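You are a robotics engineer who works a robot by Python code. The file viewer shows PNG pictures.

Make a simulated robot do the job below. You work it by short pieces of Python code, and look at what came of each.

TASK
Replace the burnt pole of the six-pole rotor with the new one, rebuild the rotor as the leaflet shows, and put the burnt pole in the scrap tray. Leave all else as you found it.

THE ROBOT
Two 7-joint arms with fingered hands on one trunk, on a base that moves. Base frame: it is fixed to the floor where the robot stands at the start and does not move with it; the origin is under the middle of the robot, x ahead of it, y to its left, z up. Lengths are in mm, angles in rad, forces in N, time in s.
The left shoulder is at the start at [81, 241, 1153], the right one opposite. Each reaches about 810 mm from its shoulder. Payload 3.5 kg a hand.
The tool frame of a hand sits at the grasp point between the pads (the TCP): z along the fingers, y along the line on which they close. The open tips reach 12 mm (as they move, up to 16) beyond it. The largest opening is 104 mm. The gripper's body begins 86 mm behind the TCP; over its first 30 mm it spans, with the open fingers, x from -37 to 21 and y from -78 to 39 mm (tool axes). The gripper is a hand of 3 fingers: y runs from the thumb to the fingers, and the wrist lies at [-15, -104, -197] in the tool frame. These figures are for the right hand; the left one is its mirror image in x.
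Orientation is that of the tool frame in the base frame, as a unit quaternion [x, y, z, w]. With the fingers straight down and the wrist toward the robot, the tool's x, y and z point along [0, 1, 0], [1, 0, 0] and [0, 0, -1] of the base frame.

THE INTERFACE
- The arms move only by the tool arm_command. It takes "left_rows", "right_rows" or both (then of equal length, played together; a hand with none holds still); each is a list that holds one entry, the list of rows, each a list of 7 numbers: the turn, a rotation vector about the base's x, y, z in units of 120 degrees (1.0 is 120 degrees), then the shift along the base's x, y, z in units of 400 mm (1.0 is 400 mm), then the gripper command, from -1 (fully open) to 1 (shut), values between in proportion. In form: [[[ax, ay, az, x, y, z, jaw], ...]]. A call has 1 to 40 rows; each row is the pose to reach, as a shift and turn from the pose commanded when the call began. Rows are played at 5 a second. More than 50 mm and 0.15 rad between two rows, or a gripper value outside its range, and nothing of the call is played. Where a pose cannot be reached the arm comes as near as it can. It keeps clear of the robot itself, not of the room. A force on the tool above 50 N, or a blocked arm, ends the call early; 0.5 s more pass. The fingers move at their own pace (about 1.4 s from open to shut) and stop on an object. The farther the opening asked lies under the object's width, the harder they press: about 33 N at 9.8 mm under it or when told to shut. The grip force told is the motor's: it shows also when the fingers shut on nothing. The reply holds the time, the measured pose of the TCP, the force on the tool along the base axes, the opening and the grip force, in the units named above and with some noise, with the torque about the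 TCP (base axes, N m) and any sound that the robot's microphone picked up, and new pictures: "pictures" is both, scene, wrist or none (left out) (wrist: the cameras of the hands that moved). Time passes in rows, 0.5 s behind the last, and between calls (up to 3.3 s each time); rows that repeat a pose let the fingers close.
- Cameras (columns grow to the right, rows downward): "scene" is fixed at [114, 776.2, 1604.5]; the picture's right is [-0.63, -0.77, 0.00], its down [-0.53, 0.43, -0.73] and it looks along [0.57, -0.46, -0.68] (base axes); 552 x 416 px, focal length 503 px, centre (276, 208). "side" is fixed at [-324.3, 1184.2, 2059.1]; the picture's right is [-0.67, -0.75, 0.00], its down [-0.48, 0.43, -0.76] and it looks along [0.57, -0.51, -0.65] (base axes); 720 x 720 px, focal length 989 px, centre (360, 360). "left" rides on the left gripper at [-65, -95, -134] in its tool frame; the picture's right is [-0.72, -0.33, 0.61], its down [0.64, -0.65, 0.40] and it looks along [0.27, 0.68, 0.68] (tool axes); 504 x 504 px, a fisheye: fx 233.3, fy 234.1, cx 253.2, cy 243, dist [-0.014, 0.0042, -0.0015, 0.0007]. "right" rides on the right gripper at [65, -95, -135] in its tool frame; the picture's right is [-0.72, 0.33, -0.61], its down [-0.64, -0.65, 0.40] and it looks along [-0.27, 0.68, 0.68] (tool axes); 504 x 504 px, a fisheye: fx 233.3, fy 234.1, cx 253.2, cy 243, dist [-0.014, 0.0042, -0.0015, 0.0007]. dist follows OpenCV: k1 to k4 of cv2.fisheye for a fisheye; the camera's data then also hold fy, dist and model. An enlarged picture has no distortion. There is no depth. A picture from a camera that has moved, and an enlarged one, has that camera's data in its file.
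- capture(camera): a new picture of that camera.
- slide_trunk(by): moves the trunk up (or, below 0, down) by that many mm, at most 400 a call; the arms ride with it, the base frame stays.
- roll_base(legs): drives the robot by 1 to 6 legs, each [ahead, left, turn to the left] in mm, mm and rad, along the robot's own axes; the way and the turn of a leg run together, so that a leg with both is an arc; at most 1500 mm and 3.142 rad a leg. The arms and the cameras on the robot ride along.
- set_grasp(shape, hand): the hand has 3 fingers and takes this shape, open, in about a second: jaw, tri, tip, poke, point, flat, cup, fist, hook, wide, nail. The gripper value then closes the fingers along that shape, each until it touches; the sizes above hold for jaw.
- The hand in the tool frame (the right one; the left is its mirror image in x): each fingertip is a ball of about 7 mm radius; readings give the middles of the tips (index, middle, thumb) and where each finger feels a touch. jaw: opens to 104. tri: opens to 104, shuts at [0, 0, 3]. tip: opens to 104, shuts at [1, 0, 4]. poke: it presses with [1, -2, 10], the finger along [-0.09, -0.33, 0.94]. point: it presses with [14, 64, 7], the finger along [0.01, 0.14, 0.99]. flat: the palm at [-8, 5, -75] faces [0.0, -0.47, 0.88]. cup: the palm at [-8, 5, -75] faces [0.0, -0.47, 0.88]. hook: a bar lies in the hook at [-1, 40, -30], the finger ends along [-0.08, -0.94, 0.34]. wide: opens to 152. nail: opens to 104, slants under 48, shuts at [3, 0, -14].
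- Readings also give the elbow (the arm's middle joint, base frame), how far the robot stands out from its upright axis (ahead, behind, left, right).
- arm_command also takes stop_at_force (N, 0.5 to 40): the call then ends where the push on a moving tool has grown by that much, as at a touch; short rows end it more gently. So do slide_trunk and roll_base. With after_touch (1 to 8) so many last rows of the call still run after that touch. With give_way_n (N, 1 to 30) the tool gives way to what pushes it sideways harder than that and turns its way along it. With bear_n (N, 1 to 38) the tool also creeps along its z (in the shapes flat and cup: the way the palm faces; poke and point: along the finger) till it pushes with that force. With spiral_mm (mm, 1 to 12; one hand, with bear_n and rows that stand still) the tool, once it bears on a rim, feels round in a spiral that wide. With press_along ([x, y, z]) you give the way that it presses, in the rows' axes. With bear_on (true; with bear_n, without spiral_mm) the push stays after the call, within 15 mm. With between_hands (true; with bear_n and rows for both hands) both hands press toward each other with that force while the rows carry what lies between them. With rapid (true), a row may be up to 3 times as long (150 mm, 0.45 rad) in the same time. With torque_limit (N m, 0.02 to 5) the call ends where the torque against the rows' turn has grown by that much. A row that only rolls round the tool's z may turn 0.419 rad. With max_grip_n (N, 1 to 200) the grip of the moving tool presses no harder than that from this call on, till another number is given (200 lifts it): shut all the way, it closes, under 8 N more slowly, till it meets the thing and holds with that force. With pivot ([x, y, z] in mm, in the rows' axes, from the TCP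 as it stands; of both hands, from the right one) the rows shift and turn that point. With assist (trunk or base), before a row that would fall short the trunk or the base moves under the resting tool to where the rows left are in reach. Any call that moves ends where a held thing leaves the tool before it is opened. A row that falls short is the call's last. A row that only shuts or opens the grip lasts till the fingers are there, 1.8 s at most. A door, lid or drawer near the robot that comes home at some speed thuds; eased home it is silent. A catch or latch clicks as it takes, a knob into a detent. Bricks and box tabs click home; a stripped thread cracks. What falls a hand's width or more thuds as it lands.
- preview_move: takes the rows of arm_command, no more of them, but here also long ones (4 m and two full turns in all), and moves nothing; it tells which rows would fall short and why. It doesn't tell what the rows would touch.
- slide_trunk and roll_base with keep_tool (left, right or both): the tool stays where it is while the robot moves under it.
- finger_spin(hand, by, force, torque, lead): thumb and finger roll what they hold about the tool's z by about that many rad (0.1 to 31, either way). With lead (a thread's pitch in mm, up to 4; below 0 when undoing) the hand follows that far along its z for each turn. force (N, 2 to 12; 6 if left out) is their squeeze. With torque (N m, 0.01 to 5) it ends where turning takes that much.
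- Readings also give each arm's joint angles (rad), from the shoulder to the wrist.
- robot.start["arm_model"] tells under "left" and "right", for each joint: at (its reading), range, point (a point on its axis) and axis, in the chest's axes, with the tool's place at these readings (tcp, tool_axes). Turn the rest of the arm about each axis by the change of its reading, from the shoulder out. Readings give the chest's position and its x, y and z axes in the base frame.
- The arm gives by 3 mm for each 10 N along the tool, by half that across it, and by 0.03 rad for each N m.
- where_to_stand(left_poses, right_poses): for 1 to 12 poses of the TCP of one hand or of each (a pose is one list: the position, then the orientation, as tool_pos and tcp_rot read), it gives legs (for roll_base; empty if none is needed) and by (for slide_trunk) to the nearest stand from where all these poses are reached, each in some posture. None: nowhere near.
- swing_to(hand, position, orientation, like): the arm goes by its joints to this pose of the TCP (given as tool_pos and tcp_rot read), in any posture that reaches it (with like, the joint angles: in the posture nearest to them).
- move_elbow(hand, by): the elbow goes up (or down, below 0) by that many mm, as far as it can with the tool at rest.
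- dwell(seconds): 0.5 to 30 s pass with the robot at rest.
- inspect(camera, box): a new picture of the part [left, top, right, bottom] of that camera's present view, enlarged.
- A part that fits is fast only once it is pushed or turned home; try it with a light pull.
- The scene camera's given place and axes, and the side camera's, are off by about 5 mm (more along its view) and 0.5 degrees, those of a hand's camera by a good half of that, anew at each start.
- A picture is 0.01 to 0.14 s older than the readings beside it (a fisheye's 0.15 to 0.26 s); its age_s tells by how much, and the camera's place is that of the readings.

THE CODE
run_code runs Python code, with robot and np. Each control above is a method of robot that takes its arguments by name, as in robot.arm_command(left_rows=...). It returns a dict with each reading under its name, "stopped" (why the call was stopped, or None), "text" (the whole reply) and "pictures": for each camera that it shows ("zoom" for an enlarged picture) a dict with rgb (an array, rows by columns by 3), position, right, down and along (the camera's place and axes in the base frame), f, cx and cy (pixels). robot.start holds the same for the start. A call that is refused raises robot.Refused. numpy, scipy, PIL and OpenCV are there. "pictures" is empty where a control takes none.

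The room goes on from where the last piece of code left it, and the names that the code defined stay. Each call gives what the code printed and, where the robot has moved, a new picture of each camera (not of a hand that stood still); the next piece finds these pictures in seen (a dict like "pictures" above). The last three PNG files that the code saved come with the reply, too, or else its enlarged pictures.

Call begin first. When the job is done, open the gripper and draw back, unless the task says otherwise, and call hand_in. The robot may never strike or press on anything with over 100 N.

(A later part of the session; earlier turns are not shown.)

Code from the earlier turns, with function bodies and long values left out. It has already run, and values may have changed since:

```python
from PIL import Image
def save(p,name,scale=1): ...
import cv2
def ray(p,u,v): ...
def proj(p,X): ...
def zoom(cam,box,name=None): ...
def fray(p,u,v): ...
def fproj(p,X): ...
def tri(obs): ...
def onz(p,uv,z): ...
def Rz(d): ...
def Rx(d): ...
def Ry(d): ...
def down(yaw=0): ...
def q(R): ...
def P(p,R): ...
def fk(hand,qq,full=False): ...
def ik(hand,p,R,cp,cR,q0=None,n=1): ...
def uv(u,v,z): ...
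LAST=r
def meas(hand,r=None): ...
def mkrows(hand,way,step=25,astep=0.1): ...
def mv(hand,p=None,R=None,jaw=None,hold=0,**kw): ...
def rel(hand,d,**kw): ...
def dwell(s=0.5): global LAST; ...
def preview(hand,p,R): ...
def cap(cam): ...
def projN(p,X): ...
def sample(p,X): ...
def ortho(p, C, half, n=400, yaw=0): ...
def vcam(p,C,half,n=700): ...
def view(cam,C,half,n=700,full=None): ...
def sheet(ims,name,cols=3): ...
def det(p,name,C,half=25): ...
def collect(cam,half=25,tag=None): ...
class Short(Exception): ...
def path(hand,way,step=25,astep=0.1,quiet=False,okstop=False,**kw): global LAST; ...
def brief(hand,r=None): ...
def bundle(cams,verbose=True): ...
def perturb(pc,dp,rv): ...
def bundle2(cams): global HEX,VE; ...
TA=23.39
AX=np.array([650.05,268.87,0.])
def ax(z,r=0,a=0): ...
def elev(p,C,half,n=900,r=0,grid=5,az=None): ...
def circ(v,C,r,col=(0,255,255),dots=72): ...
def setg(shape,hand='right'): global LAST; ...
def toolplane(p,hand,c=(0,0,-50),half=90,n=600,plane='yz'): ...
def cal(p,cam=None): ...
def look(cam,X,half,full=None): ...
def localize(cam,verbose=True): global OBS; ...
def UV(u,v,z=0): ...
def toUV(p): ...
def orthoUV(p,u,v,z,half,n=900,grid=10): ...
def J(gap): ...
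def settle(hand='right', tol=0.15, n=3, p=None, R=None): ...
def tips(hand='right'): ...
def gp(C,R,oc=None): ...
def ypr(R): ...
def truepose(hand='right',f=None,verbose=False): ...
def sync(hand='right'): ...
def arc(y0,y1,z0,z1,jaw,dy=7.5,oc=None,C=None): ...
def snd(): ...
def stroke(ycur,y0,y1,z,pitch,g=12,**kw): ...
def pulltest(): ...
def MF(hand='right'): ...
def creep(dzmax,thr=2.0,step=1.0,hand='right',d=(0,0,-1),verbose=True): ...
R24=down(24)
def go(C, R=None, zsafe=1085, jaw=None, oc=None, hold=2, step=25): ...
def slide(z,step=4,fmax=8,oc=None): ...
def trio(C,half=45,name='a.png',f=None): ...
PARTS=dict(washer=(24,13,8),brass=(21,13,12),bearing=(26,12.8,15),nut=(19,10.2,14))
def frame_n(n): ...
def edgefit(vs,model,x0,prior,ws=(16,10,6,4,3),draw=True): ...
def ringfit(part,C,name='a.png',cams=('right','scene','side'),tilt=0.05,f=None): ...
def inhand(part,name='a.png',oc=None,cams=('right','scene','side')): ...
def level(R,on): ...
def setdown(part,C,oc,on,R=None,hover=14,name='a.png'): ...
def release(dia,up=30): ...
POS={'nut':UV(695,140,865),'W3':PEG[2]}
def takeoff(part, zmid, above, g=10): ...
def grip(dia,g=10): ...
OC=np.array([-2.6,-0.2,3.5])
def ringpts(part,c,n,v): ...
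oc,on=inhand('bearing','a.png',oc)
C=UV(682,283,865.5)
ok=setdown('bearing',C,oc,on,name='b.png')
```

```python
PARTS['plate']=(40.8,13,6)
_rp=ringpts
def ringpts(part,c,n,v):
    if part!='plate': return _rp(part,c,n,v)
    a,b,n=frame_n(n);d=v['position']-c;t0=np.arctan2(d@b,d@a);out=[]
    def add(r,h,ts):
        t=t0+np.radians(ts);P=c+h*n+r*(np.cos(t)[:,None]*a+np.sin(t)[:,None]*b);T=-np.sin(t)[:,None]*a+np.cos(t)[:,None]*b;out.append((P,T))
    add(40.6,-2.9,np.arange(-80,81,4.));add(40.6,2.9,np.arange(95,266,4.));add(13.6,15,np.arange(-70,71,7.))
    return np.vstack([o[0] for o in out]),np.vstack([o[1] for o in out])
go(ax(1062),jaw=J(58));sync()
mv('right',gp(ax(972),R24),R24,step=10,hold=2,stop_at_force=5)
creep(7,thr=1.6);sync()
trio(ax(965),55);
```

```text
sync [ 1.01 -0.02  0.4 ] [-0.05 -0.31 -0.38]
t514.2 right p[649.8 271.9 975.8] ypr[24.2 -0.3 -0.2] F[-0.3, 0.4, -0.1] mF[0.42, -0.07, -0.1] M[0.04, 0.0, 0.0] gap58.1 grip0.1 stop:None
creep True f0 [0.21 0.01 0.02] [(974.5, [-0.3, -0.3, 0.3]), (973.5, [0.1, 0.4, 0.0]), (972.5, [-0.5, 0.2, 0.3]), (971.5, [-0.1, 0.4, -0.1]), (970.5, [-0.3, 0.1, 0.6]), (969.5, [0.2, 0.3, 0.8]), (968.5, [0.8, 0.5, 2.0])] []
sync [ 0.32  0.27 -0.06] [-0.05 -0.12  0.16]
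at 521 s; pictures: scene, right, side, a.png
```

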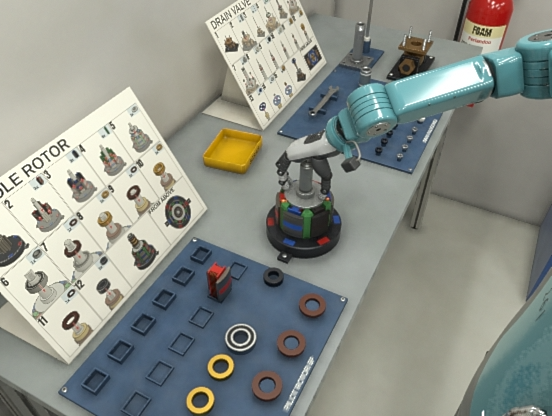

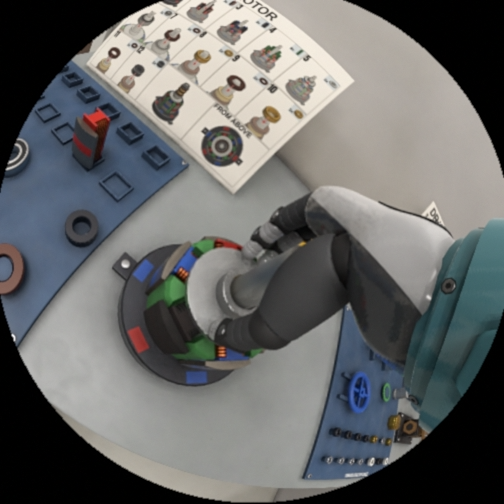

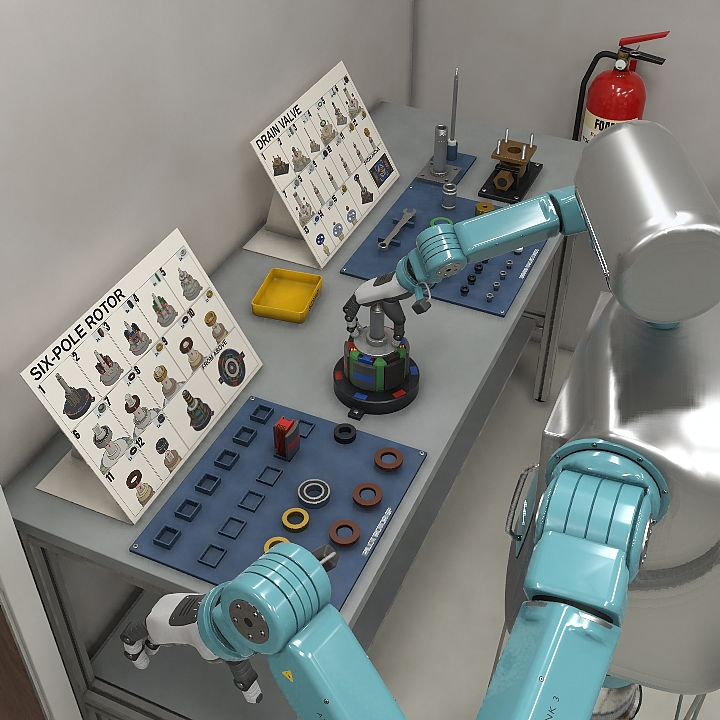

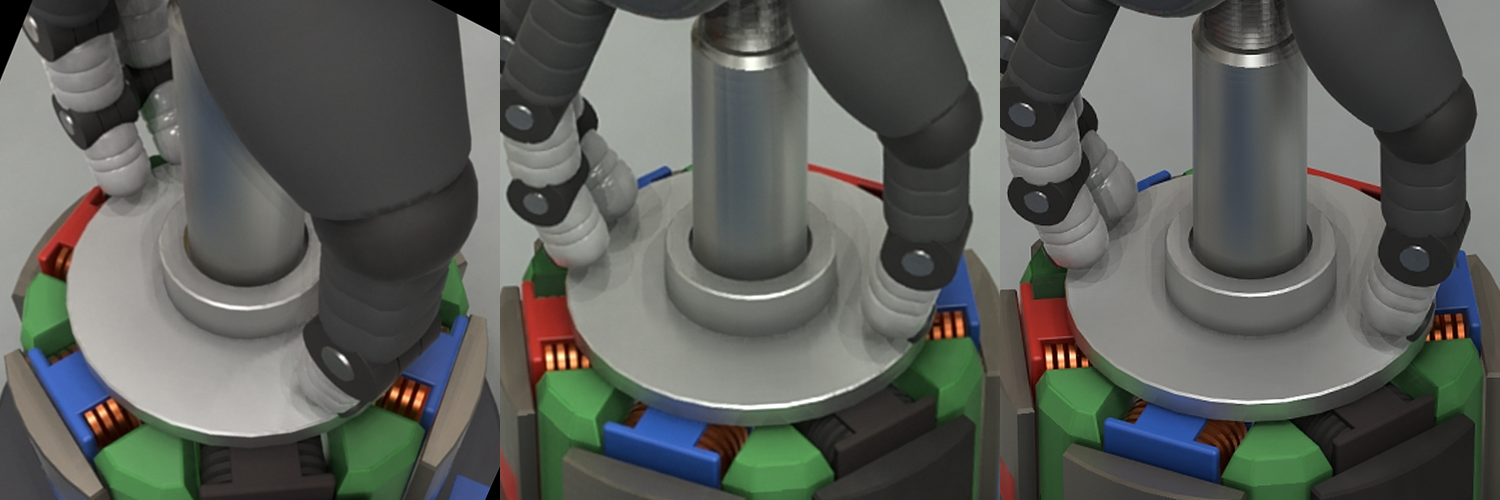

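```python
grip(38,14)
for k in range(2): rel('right',[0,0,3],step=1.5,hold=3)
oc=OC+[0,0,11.7]
oc,on=inhand('plate','a.png',oc)
```

```text
t524.3 right p[650.  272.2 968.9] ypr[24.2  0.1 -0.2] F[1.2, 0.9, 0.8] mF[0.71, 0.55, 1.18] M[0.02, 0.07, 0.0] gap29.1 grip10.0 stop:None
    right_touch: [[3.7, 16.2, 3.6], [-9.6, 16.9, 4.1], [-1.6, -19.8, 2.8]]
   tips [[6.5, 20.1, 3.8], [-11.5, 22.5, 3.5], [1.2, -25.3, 2.9]]
t525.4 right p[648.7 272.8 970. ] ypr[24.2  0.  -0.2] F[0.5, 1.0, -1.7] mF[0.3, 0.13, -0.62] M[0.03, 0.01, -0.04] gap28.9 grip9.8 stop:None
    right_touch: [[4.2, 16.5, 4.2], [-9.7, 16.9, 3.9], [-1.1, -19.6, 2.9]]
t526.5 right p[649.3 271.6 973.6] ypr[24.2  0.  -0.2] F[0.4, -0.5, -1.1] mF[0.03, 0.08, -1.33] M[0.03, 0.02, 0.0] gap29.0 grip9.8 stop:None
    right_touch: [[4.0, 16.1, 4.2], [-9.6, 17.0, 3.7], [-0.4, -19.4, 3.3]]
true-cmd [-0.23  0.06 -0.81] [-0.08  0.15  0.  ]
ring plate d [-0.15 -0.26 -0.67] tilt [ 0.76 -0.31] q 0.72
oc [-2.78 -0.44 15.87] on [-0.012  0.009 -1.   ]
at 527 s; pictures: scene, right, side, a.png
```

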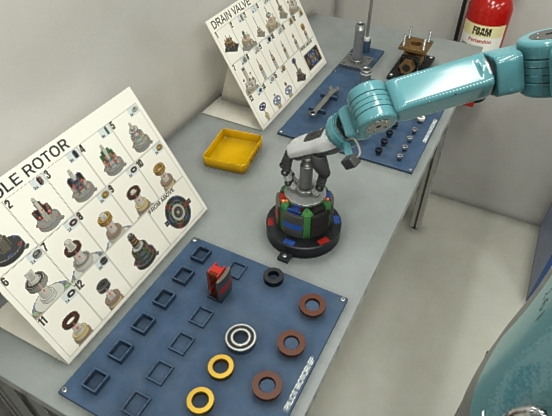

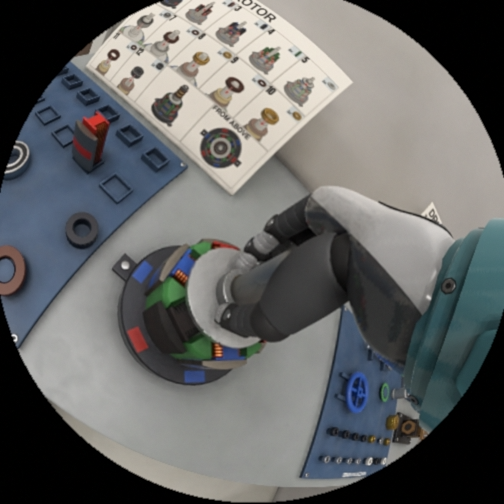

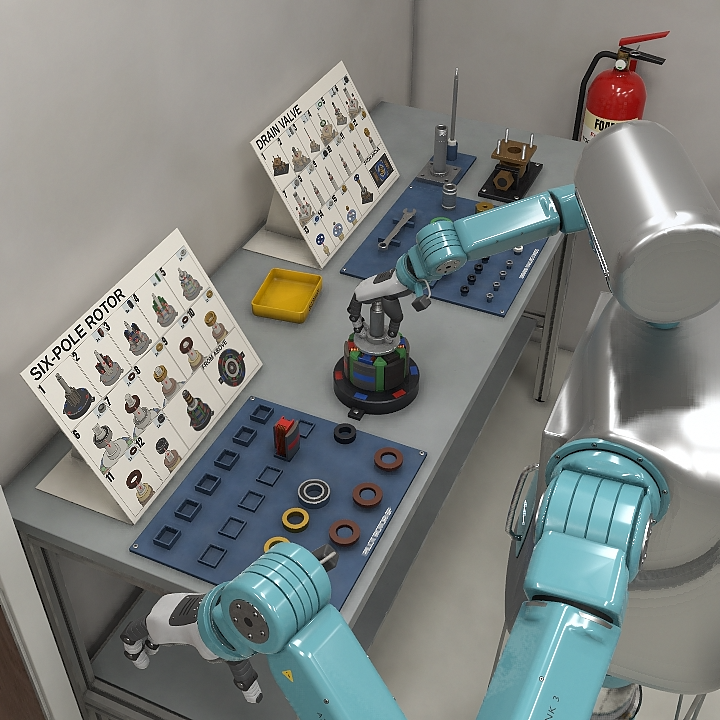

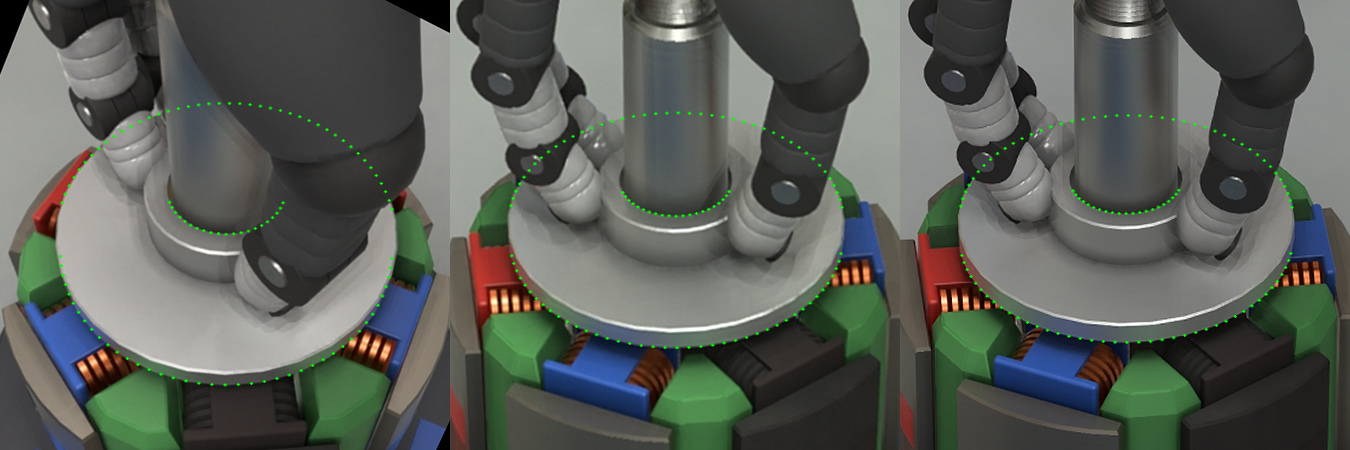

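```python
slide(1064,oc=oc)
oc,on=inhand('plate','a.png',oc)
rel('right',[0,0,15],quiet=True)
C=UV(671,208,861);ok=setdown('plate',C,oc,on,name='b.png',hover=22);print(ok)
if ok:
    release(38);POS['plate']=ringfit('plate',C,'c.png')[0]
```

```text
t532.7 right p[ 650.2  271.3 1080.5] ypr[24.2  0.  -0.2] F[0.2, 0.0, -0.8] mF[-0.26, -0.02, -1.04] M[0.0, 0.01, 0.02] gap28.8 grip14.4 stop:None
    right_touch: [[3.6, 15.3, 3.4], [-11.2, 17.2, 3.8], [-0.9, -18.4, 2.4]]
true-cmd [0.06 0.05 0.61] [ 0.01 -0.02  0.02]
ring plate d [ 0.24 -0.97  0.37] tilt [ 1.55 -0.31] q 0.74
oc [-3.76 -0.63 15.51] on [-0.018  0.021 -1.   ]
true-cmd [-0.74 -0.76 -1.43] [ 0.06 -0.08  0.07]
ring plate d [ 0.04 -0.28  0.25] tilt [-1.04  1.18] q 0.73
oc [-4.04 -0.7  15.26] on [ 0.009  0.015 -1.   ]
creep True f0 [-0.32 -0.01 -1.11] [(877.8, [0.4, -0.0, 0.1]), (876.8, [0.4, 0.2, 0.3]), (875.8, [0.4, -0.2, 0.4]), (874.8, [0.0, 0.2, 1.7])] []
rest z 859.4999999999999 want 860.9999999999999
True
ring plate d [-0.13  0.27  2.16] tilt [ 3.65 -1.73] q 0.58
at 547 s; pictures: scene, right, side, a.png, b.png, c.png
```

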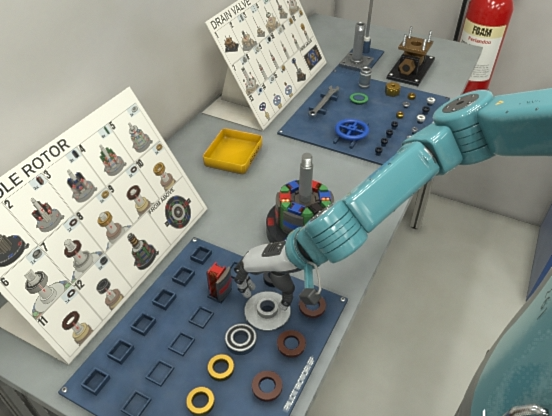

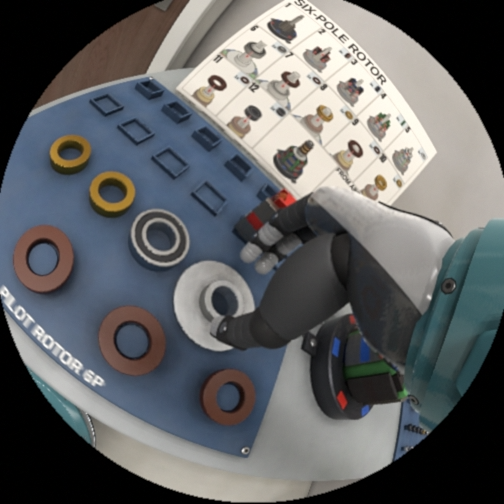

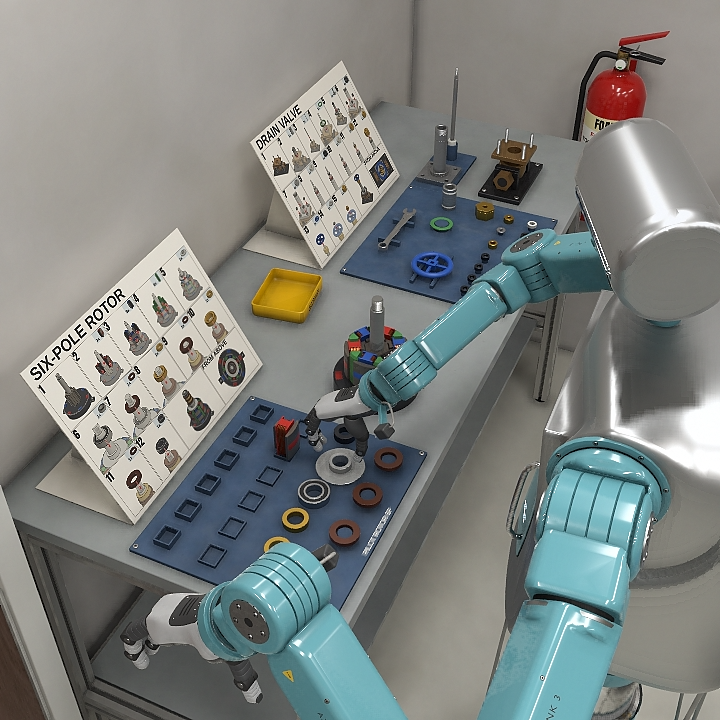

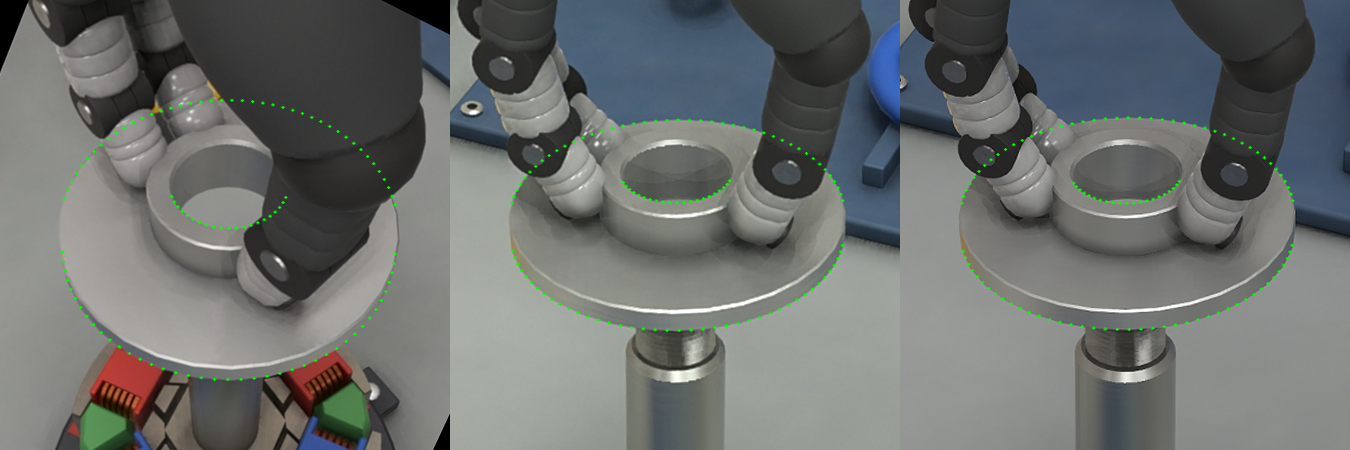

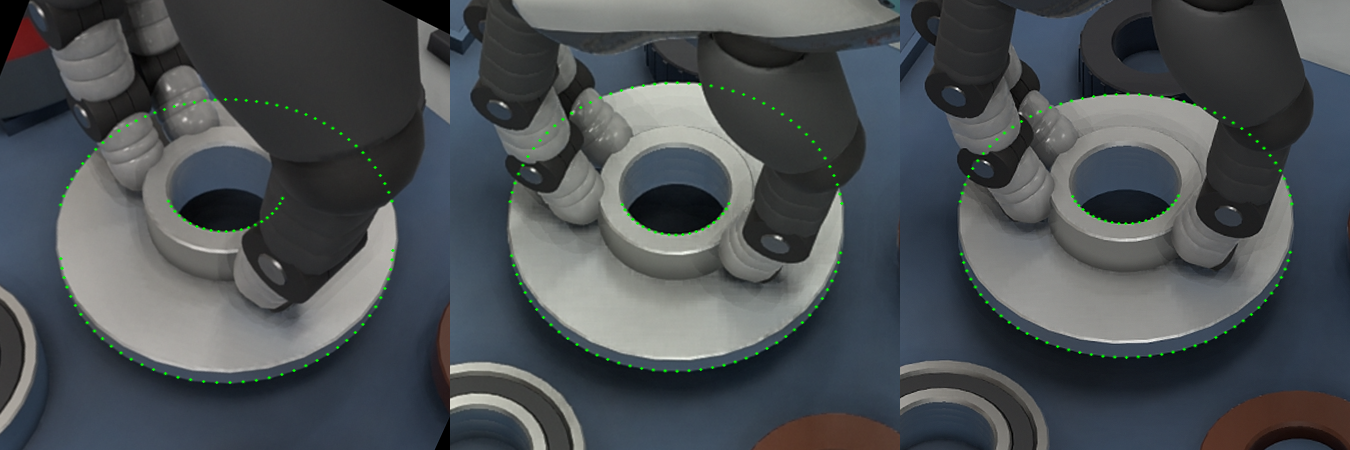

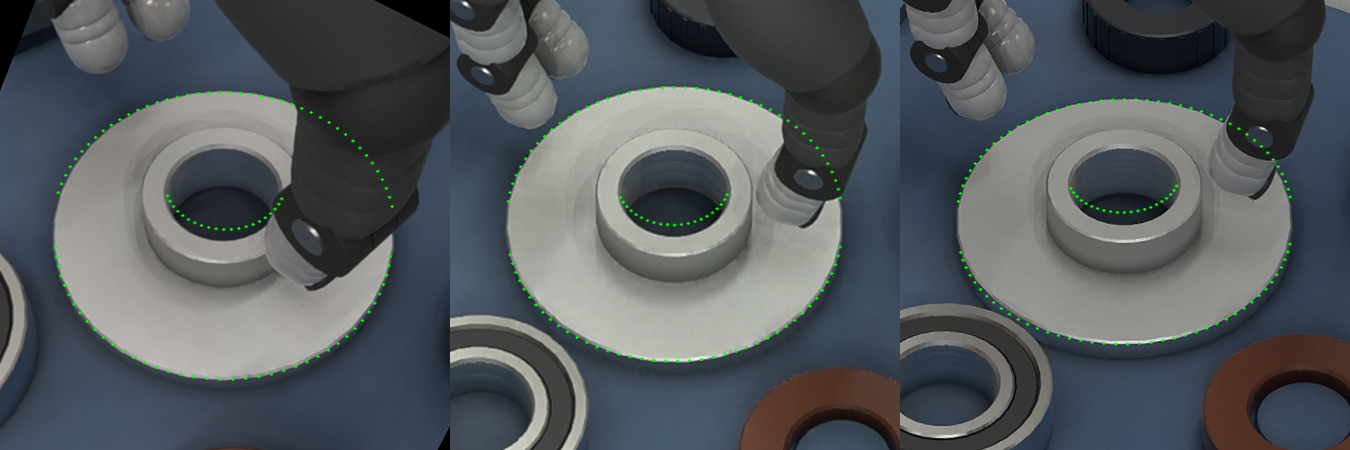

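```python
POS['plate']=C.copy()
R=down(0)
go(ax(1075)+[70,-62,0],R,jaw=J(60),hold=3);dwell()
f=localize('right');print(cal(f)['position']-AX)
pr=look('right',ax(945),75,f)
Image.fromarray(ortho(pr,ax(950),65,1100,TA-30)).save('a.png')
sheet([view('scene',ax(940),70,750),view('side',ax(940),70,750)],'b.png')
```

```text
loc right ['eBR', 'vF'] [-0.46  0.43 -0.25  2.11  1.33 -0.22] res 0.0
[ -21.05     1.516 1212.493]
at 553 s; pictures: scene, right, side, a.png, b.png
```

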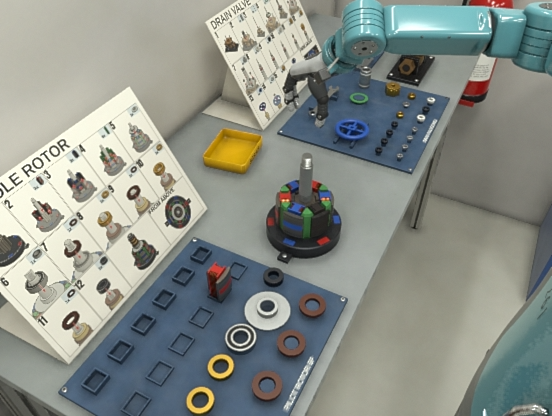

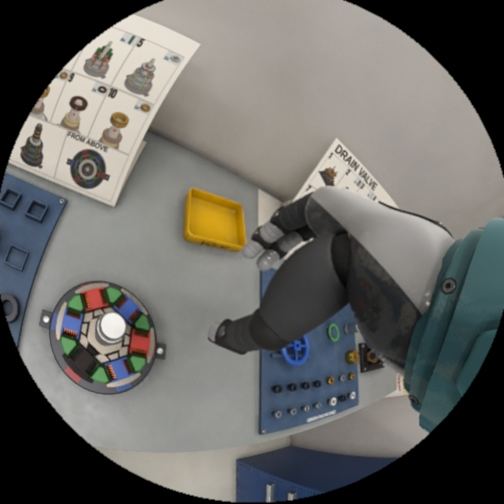

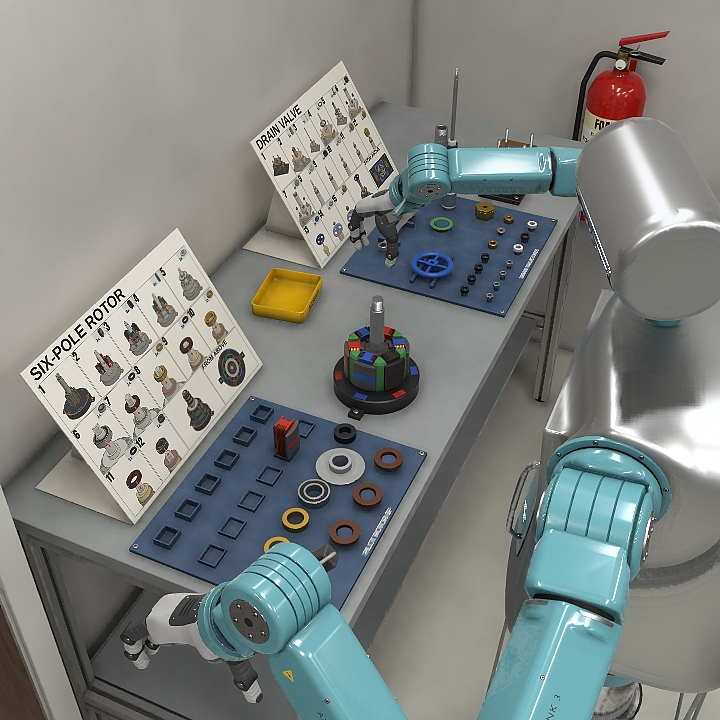

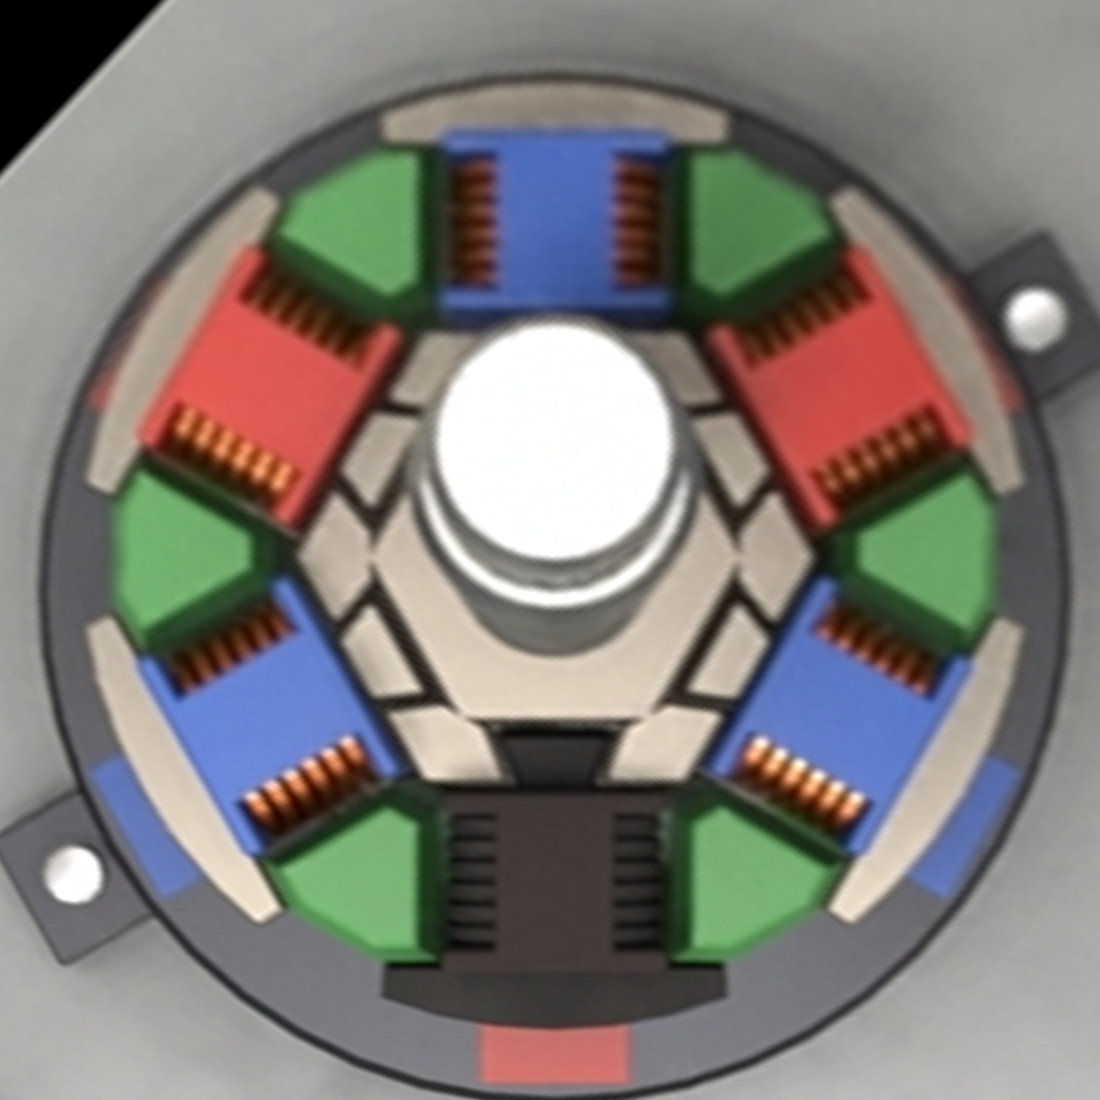

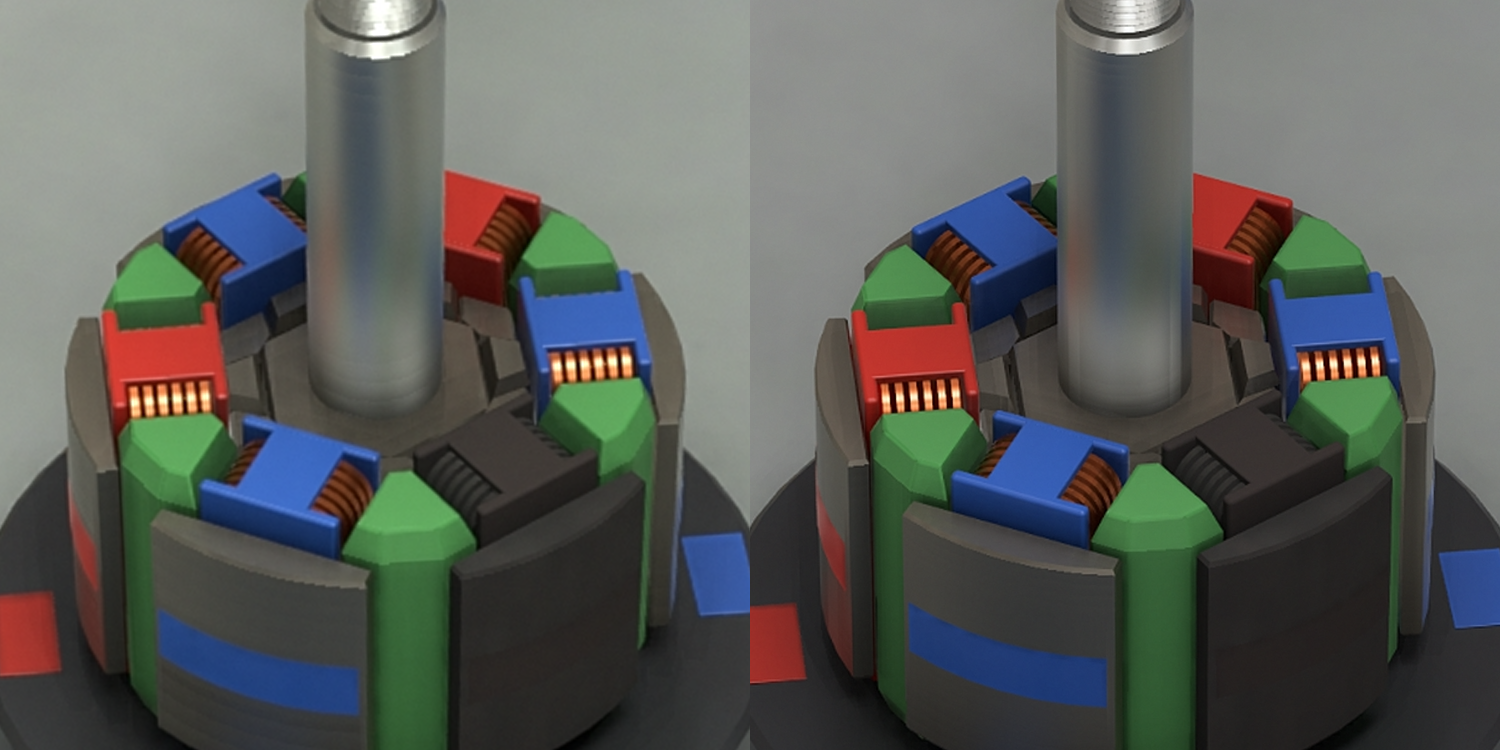

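```python
PA=TA+150   # outward direction of the burnt pole
ES=np.array([np.cos(np.radians(PA)),np.sin(np.radians(PA)),0]);ET=np.cross(ES,[0,0,1.]);EZ=np.array([0,0,1.])
def ST(s,t,z): return AX+s*ES+t*ET+z*EZ
def toST(p): d=np.array(p)-AX;return np.array([d@ES,d@ET,d[2]])
print(ES,ET)
def chest(): return np.array(LAST['chest position']),np.array(LAST['chest axes']).T
def leftR(az,pitch,roll):
    z=Rz(az)@Ry(pitch)@np.array([1.,0,0]);up=Rz(az)@Ry(pitch)@EZ;lf=np.cross(up,z)
    y=-(up*np.cos(np.radians(roll))+lf*np.sin(np.radians(roll)));return np.array([np.cross(y,z),y,z]).T
PT=np.array([-14,64,7.])
cp,cR=chest()
for az,pi,ro in [(-17,20,30),(-17,20,60),(-25,20,45),(-25,10,45),(-25,25,80),(-35,20,30)]:
    R=leftR(az,pi,ro);p=ST(57,0,897)-R@PT
    for dz,du in((0,0),(-80,20),(-170,43)):
        x,e,mg=ik('left',p,R,cp+UV(du,0,dz),cR if dz==0 else Rz(TA)@Ry(3+6.8*(-dz)/170),n=5)
        print((az,pi,ro,dz),round(e,1),round(mg,2),x.round(2),'wrist',toUV(p+R@[15,-104,-197]).round())
for nm,C,yaw in(('rotor',ST(39,0,960),PA-90),('rotorhi',ST(39,0,1040),PA-90),('nest',UV(768,213.6,915),TA+90),('nesthi',UV(768,213.6,1040),TA+90),('table',UV(640,-140,910),PA-90)):
    R=down(yaw)
    for dz,du in((0,0),(-80,20),(-170,43)):
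        x,e,mg=ik('right',gp(C,R),R,cp+UV(du,0,dz),cR if dz==0 else Rz(TA)@Ry(3+6.8*(-dz)/170),q0=LAST['right_joint angles']);print(nm,dz,round(e,1),round(mg,2),x.round(2))
```

```text
[-0.993  0.115  0.   ] [ 0.115  0.993 -0.   ]
(-17, 20, 30, 0) 34.9 0.0 [ 1.05 -0.4  -1.57  0.77  1.04 -0.58 -2.33] wrist [ 588.  151. 1117.]
(-17, 20, 30, -80) 10.8 0.0 [ 1.3  -0.4  -1.57  0.93  1.06 -0.76 -2.11] wrist [ 588.  151. 1117.]
(-17, 20, 30, -170) 1.5 0.0 [ 1.61 -0.4  -1.57  1.09 -1.95  0.89  1.2 ] wrist [ 588.  151. 1117.]
(-17, 20, 60, 0) 16.5 0.0 [ 1.02 -0.4  -1.57  0.53  1.93 -0.39 -2.81] wrist [ 621.  217. 1069.]
(-17, 20, 60, -80) 0.0 0.14 [ 1.22 -0.26 -1.56  0.93  1.43 -0.46 -2.13] wrist [ 621.  217. 1069.]
(-17, 20, 60, -170) 0.0 0.22 [ 1.48 -0.18 -1.55  1.24  1.23 -0.58 -1.7 ] wrist [ 621.  217. 1069.]
(-25, 20, 45, 0) 30.7 0.0 [ 1.07 -0.4  -1.57  0.6  -1.48  0.51  0.34] wrist [ 632.  190. 1098.]
(-25, 20, 45, -80) 0.0 0.01 [ 1.3  -0.39 -1.56  0.75 -1.56  0.64  0.62] wrist [ 632.  190. 1098.]
(-25, 20, 45, -170) 0.0 0.11 [ 1.57 -0.29 -1.56  1.08 -1.64  0.72  0.99] wrist [ 632.  190. 1098.]
(-25, 10, 45, 0) 12.3 0.0 [ 1.01 -0.4  -1.57  0.56 -1.29  0.39  0.03] wrist [ 610.  215. 1070.]
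(-25, 10, 45, -80) 0.0 0.15 [ 1.22 -0.25 -1.57  0.99 -1.8   0.46  0.75] wrist [ 610.  215. 1070.]
(-25, 10, 45, -170) 0.0 0.22 [ 1.5  -0.18 -1.58  1.28 -1.95  0.56  1.17] wrist [ 610.  215. 1070.]
(-25, 25, 80, 0) 37.5 0.0 [ 1.01 -0.4  -1.57  0.38 -0.65  0.55  0.03] wrist [ 667.  244. 1036.]
(-25, 25, 80, -80) 0.0 0.07 [ 1.2  -0.33 -1.54  0.58 -0.82  0.58  0.33] wrist [ 667.  244. 1036.]
(-25, 25, 80, -170) 0.0 0.25 [ 1.42 -0.16 -1.53  1.08 -1.24  0.49  0.97] wrist [ 667.  244. 1036.]
(-35, 20, 30, 0) 42.8 0.0 [ 1.09 -0.4  -1.57  0.67  1.48 -0.61 -2.95] wrist [ 632.  165. 1117.]
(-35, 20, 30, -80) 14.3 0.0 [ 1.33 -0.4  -1.57  0.79 -1.63  0.74  0.39] wrist [ 632.  165. 1117.]
(-35, 20, 30, -170) 0.1 0.0 [ 1.63 -0.4  -1.57  0.92 -1.53  0.86  0.58] wrist [ 632.  165. 1117.]
rotor 0 0.0 1.02 [ 0.89  1.1  -1.11  1.5   1.77 -0.88 -0.9 ]
rotor -80 0.0 0.82 [ 1.    1.19 -0.99  1.69  1.75 -1.03 -0.74]
rotor -170 0.0 0.68 [ 1.18  1.29 -0.89  1.84  1.81 -1.2  -0.6 ]
rotorhi 0 0.0 0.89 [ 1.    1.17 -1.05  1.62  1.77 -1.02 -0.77]
rotorhi -80 0.0 0.78 [ 1.19  1.22 -0.98  1.74  1.8  -1.18 -0.64]
rotorhi -170 0.0 0.7 [ 1.64  1.29 -1.17  1.8   1.94 -1.31 -0.54]
nest 0 2.4 0.17 [ 1.23  0.08 -1.35  0.2   2.   -1.2  -1.68]
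nest -80 0.0 0.77 [ 1.28  0.37 -1.2   0.9   1.75 -1.24 -1.22]
nest -170 0.0 0.72 [ 1.48  0.52 -1.24  1.21  1.81 -1.29 -0.98]
nesthi 0 0.0 0.71 [ 1.32  0.37 -1.22  0.84  1.8  -1.3  -1.21]
nesthi -80 0.0 0.65 [ 1.51  0.45 -1.26  1.05  1.87 -1.36 -1.03]
nesthi -170 0.0 0.58 [ 1.76  0.51 -1.3   1.18  1.98 -1.42 -0.89]
table 0 0.0 0.81 [ 0.7   1.1  -0.91  1.    2.05 -1.07 -1.52]
table -80 0.0 0.82 [ 0.78  1.29 -0.87  1.29  2.05 -1.11 -1.33]
table -170 0.0 0.77 [ 0.86  1.47 -0.76  1.5   2.09 -1.21 -1.18]
at 553 s; pictures: none, as the robot has not moved
```

```python
def orthoST(p,s,t,z,half,n=700,grid=5):
    # picture up = inward (-s), left = +t
    im=ortho(p,ST(s,t,z),half,n,PA-180).copy();k=n/2/half
    for ss in np.arange(np.ceil((s-half)/grid)*grid,s+half,grid):
        y=int(n/2+(ss-s)*k);cv2.putText(im,'%g'%ss,(2,y+4),0,.4,(255,255,0),1)
        for tt in np.arange(np.ceil((t-half)/grid)*grid,t+half,grid): cv2.circle(im,(int(n/2-(tt-t)*k),y),1,(255,255,0),-1)
    for tt in np.arange(np.ceil((t-half)/grid)*grid,t+half,grid): cv2.putText(im,'%g'%tt,(int(n/2-(tt-t)*k)-10,12),0,.4,(255,255,0),1)
    return im
def gam(im,g=0.6): return (255*(im/255.)**g).astype(np.uint8)
R=down(0)
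mv('right',gp(ax(1075)+[20,-62,0],R),R,hold=3,quiet=True);dwell()
f=localize('right');print(toST(cal(f)['position']))
pr0=look('right',ST(40,0,945),42,f);ps0=look('scene',ST(40,0,945),42)
sheet([gam(orthoST(pr0,40,0,950,35)),gam(orthoST(ps0,40,0,950,35))],'a.png')
sheet([gam(orthoST(pr0,40,0,942,35)),gam(orthoST(ps0,40,0,942,35))],'b.png')
```

```text
loc right ['eBR', 'vF', 'b0', 'r1', 'b2'] [-0.45 -0.21 -0.46  0.77  2.68 -0.94] res 0.41
[  70.04    -5.719 1212.784]
at 555 s; pictures: scene, right, side, a.png, b.png
```

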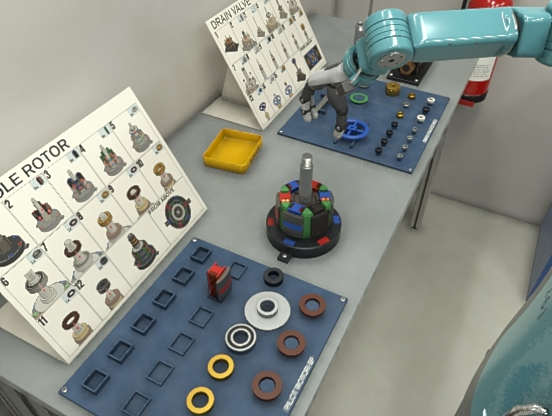

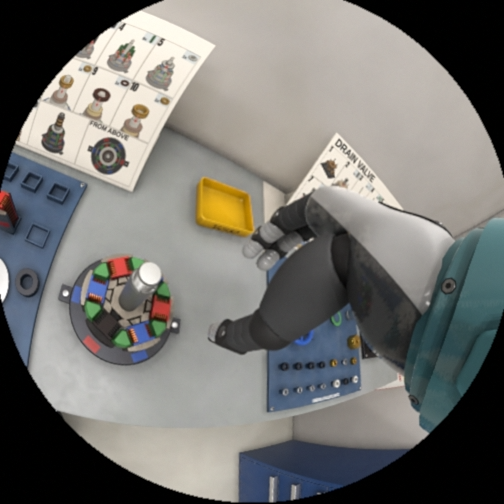

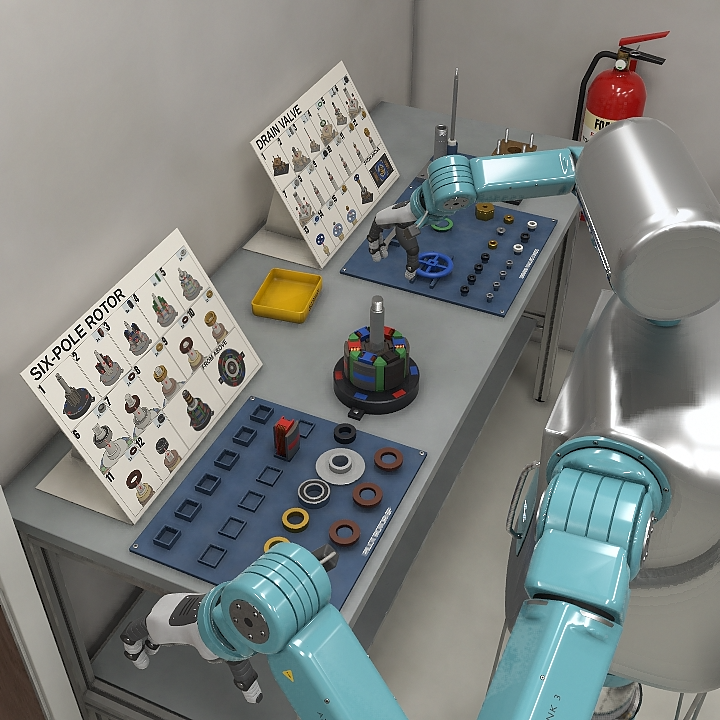

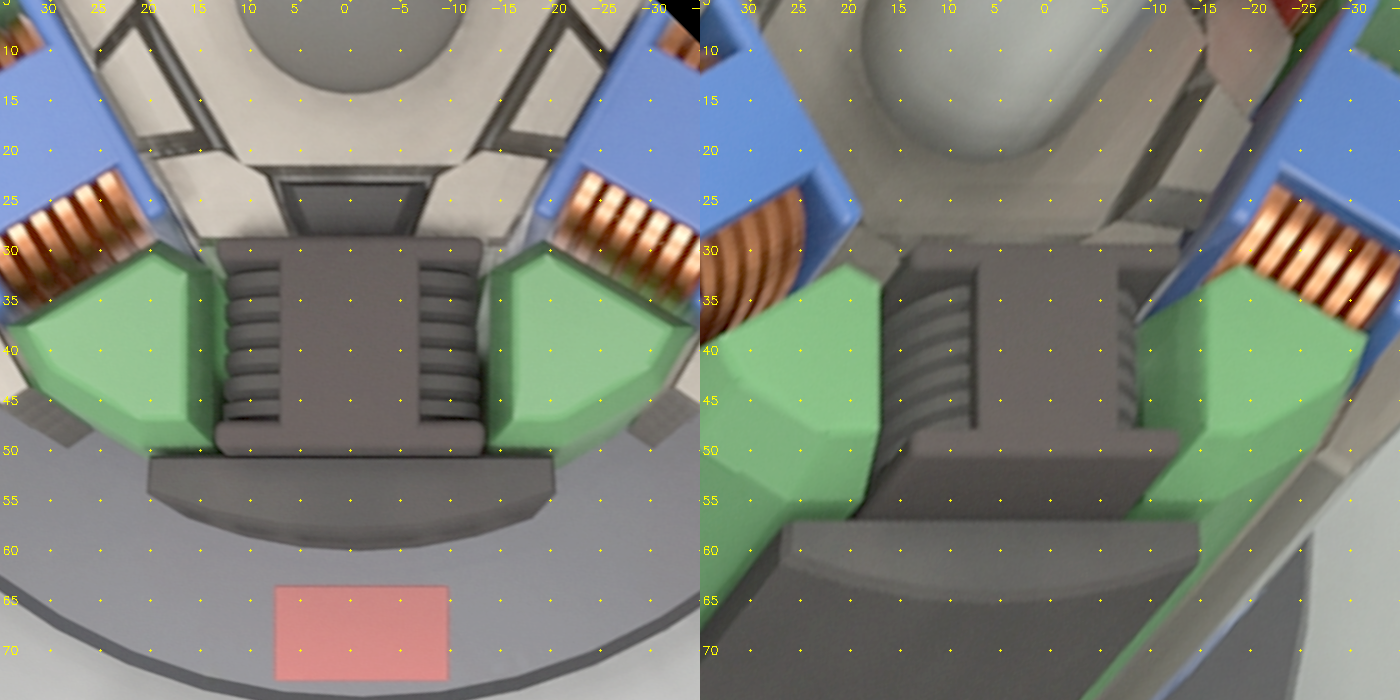

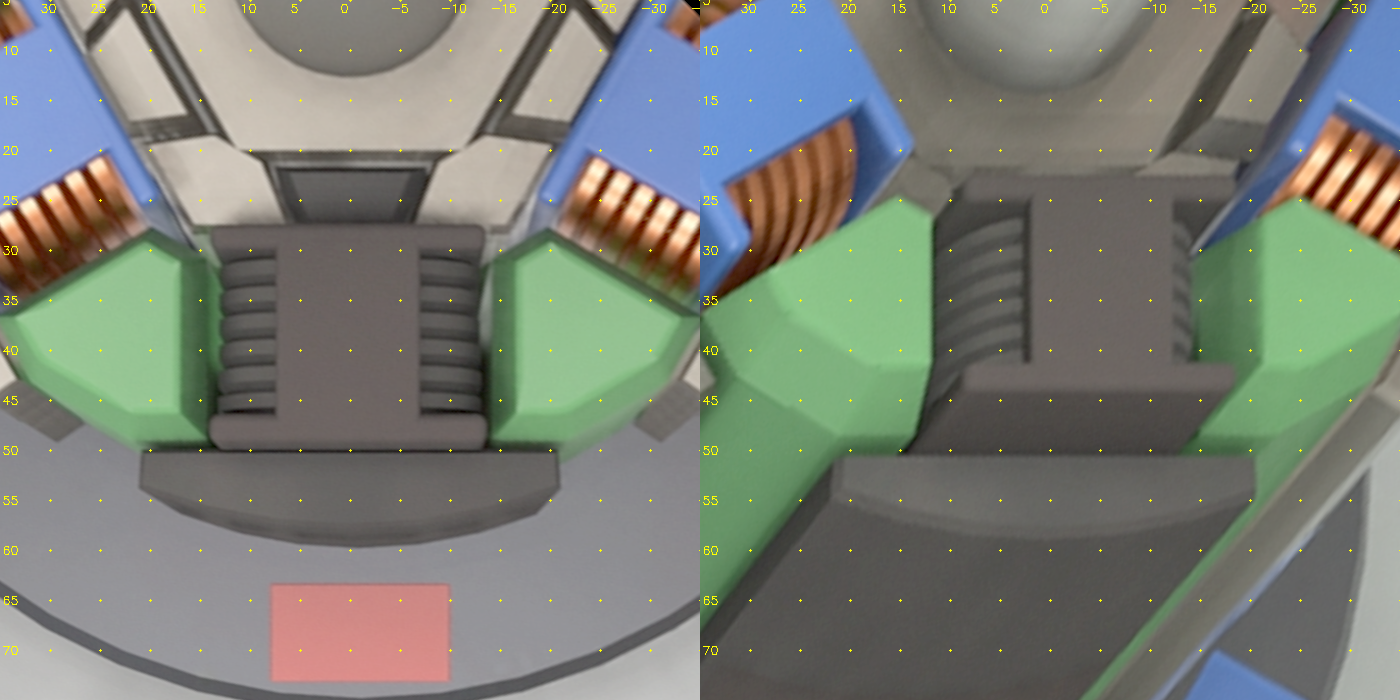

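```python
R=down(40);mv('right',UV(690,-110,1100),R,hold=1,quiet=True)
LAST=robot.slide_trunk(by=-150,keep_tool='right');brief('right');brief('left');print(LAST['chest position'])
setg('point','left');print(LAST['left_fingertips'],LAST['left_finger_gap'])
RL=leftR(-17,14,52)
cp,cR=chest()
xs,e,mg=ik('left',ST(58,0,897)-RL@PT,RL,cp,cR,n=8);print(xs,e,mg)
for tip in (ST(58,0,925),ST(90,0,960),UV(600,150,1020),UV(560,330,1080)):
    xs,e,mg=ik('left',tip-RL@PT,RL,cp,cR,q0=xs);print(xs.round(2),round(e,1),round(mg,2),[toUV(cp+cR@p).round() for p in np.array(fk('left',xs,True)[2])[[3,5]]])
print(LAST['left_joint angles'])
```

```text
t559.7 right p[ 676.7  173.6 1101. ] ypr[39.9  0.1  0.2] F[0.0, 0.4, -0.9] mFNone M[0.02, 0.02, 0.01] gap59.7 grip0.1 stop:None
t559.7 left p[ 181.1  945.8 1048.7] ypr[24.5 -0.1  0.1] F[0.2, 0.2, 0.1] mFNone M[-0.02, -0.03, -0.01] gap103.6 grip0.0 stop:None
[93.4, 402.9, 1178.6]
[[-13.0, 58.8, 3.0], [10.8, -7.3, -51.3], [-20.5, 33.9, -26.4]] 0.3
[ 1.399 -0.217 -1.556  1.241  1.047 -0.576 -1.741] 0.004549999093867433 0.18442948532978723
[ 1.47 -0.21 -1.55  1.28  1.09 -0.6  -1.7 ] 0.0 0.19 [array([ 543.,  488., 1106.]), array([ 600.,  214., 1097.])]
[ 1.55 -0.14 -1.54  1.49  1.01 -0.68 -1.5 ] 0.0 0.26 [array([ 553.,  509., 1126.]), array([ 572.,  230., 1132.])]
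[ 1.58  0.23 -1.38  1.99  1.06 -0.87 -1.45] 0.0 0.53 [array([ 558.,  621., 1139.]), array([ 547.,  346., 1192.])]
[ 1.57  0.85 -1.07  2.41  1.54 -0.95 -1.69] 0.0 0.1 [array([ 475.,  787., 1156.]), array([ 507.,  526., 1252.])]
[0.035, 1.0, 0.869, 2.258, 1.265, -1.838, 0.223]
at 561 s; pictures: scene, right, left, side
```

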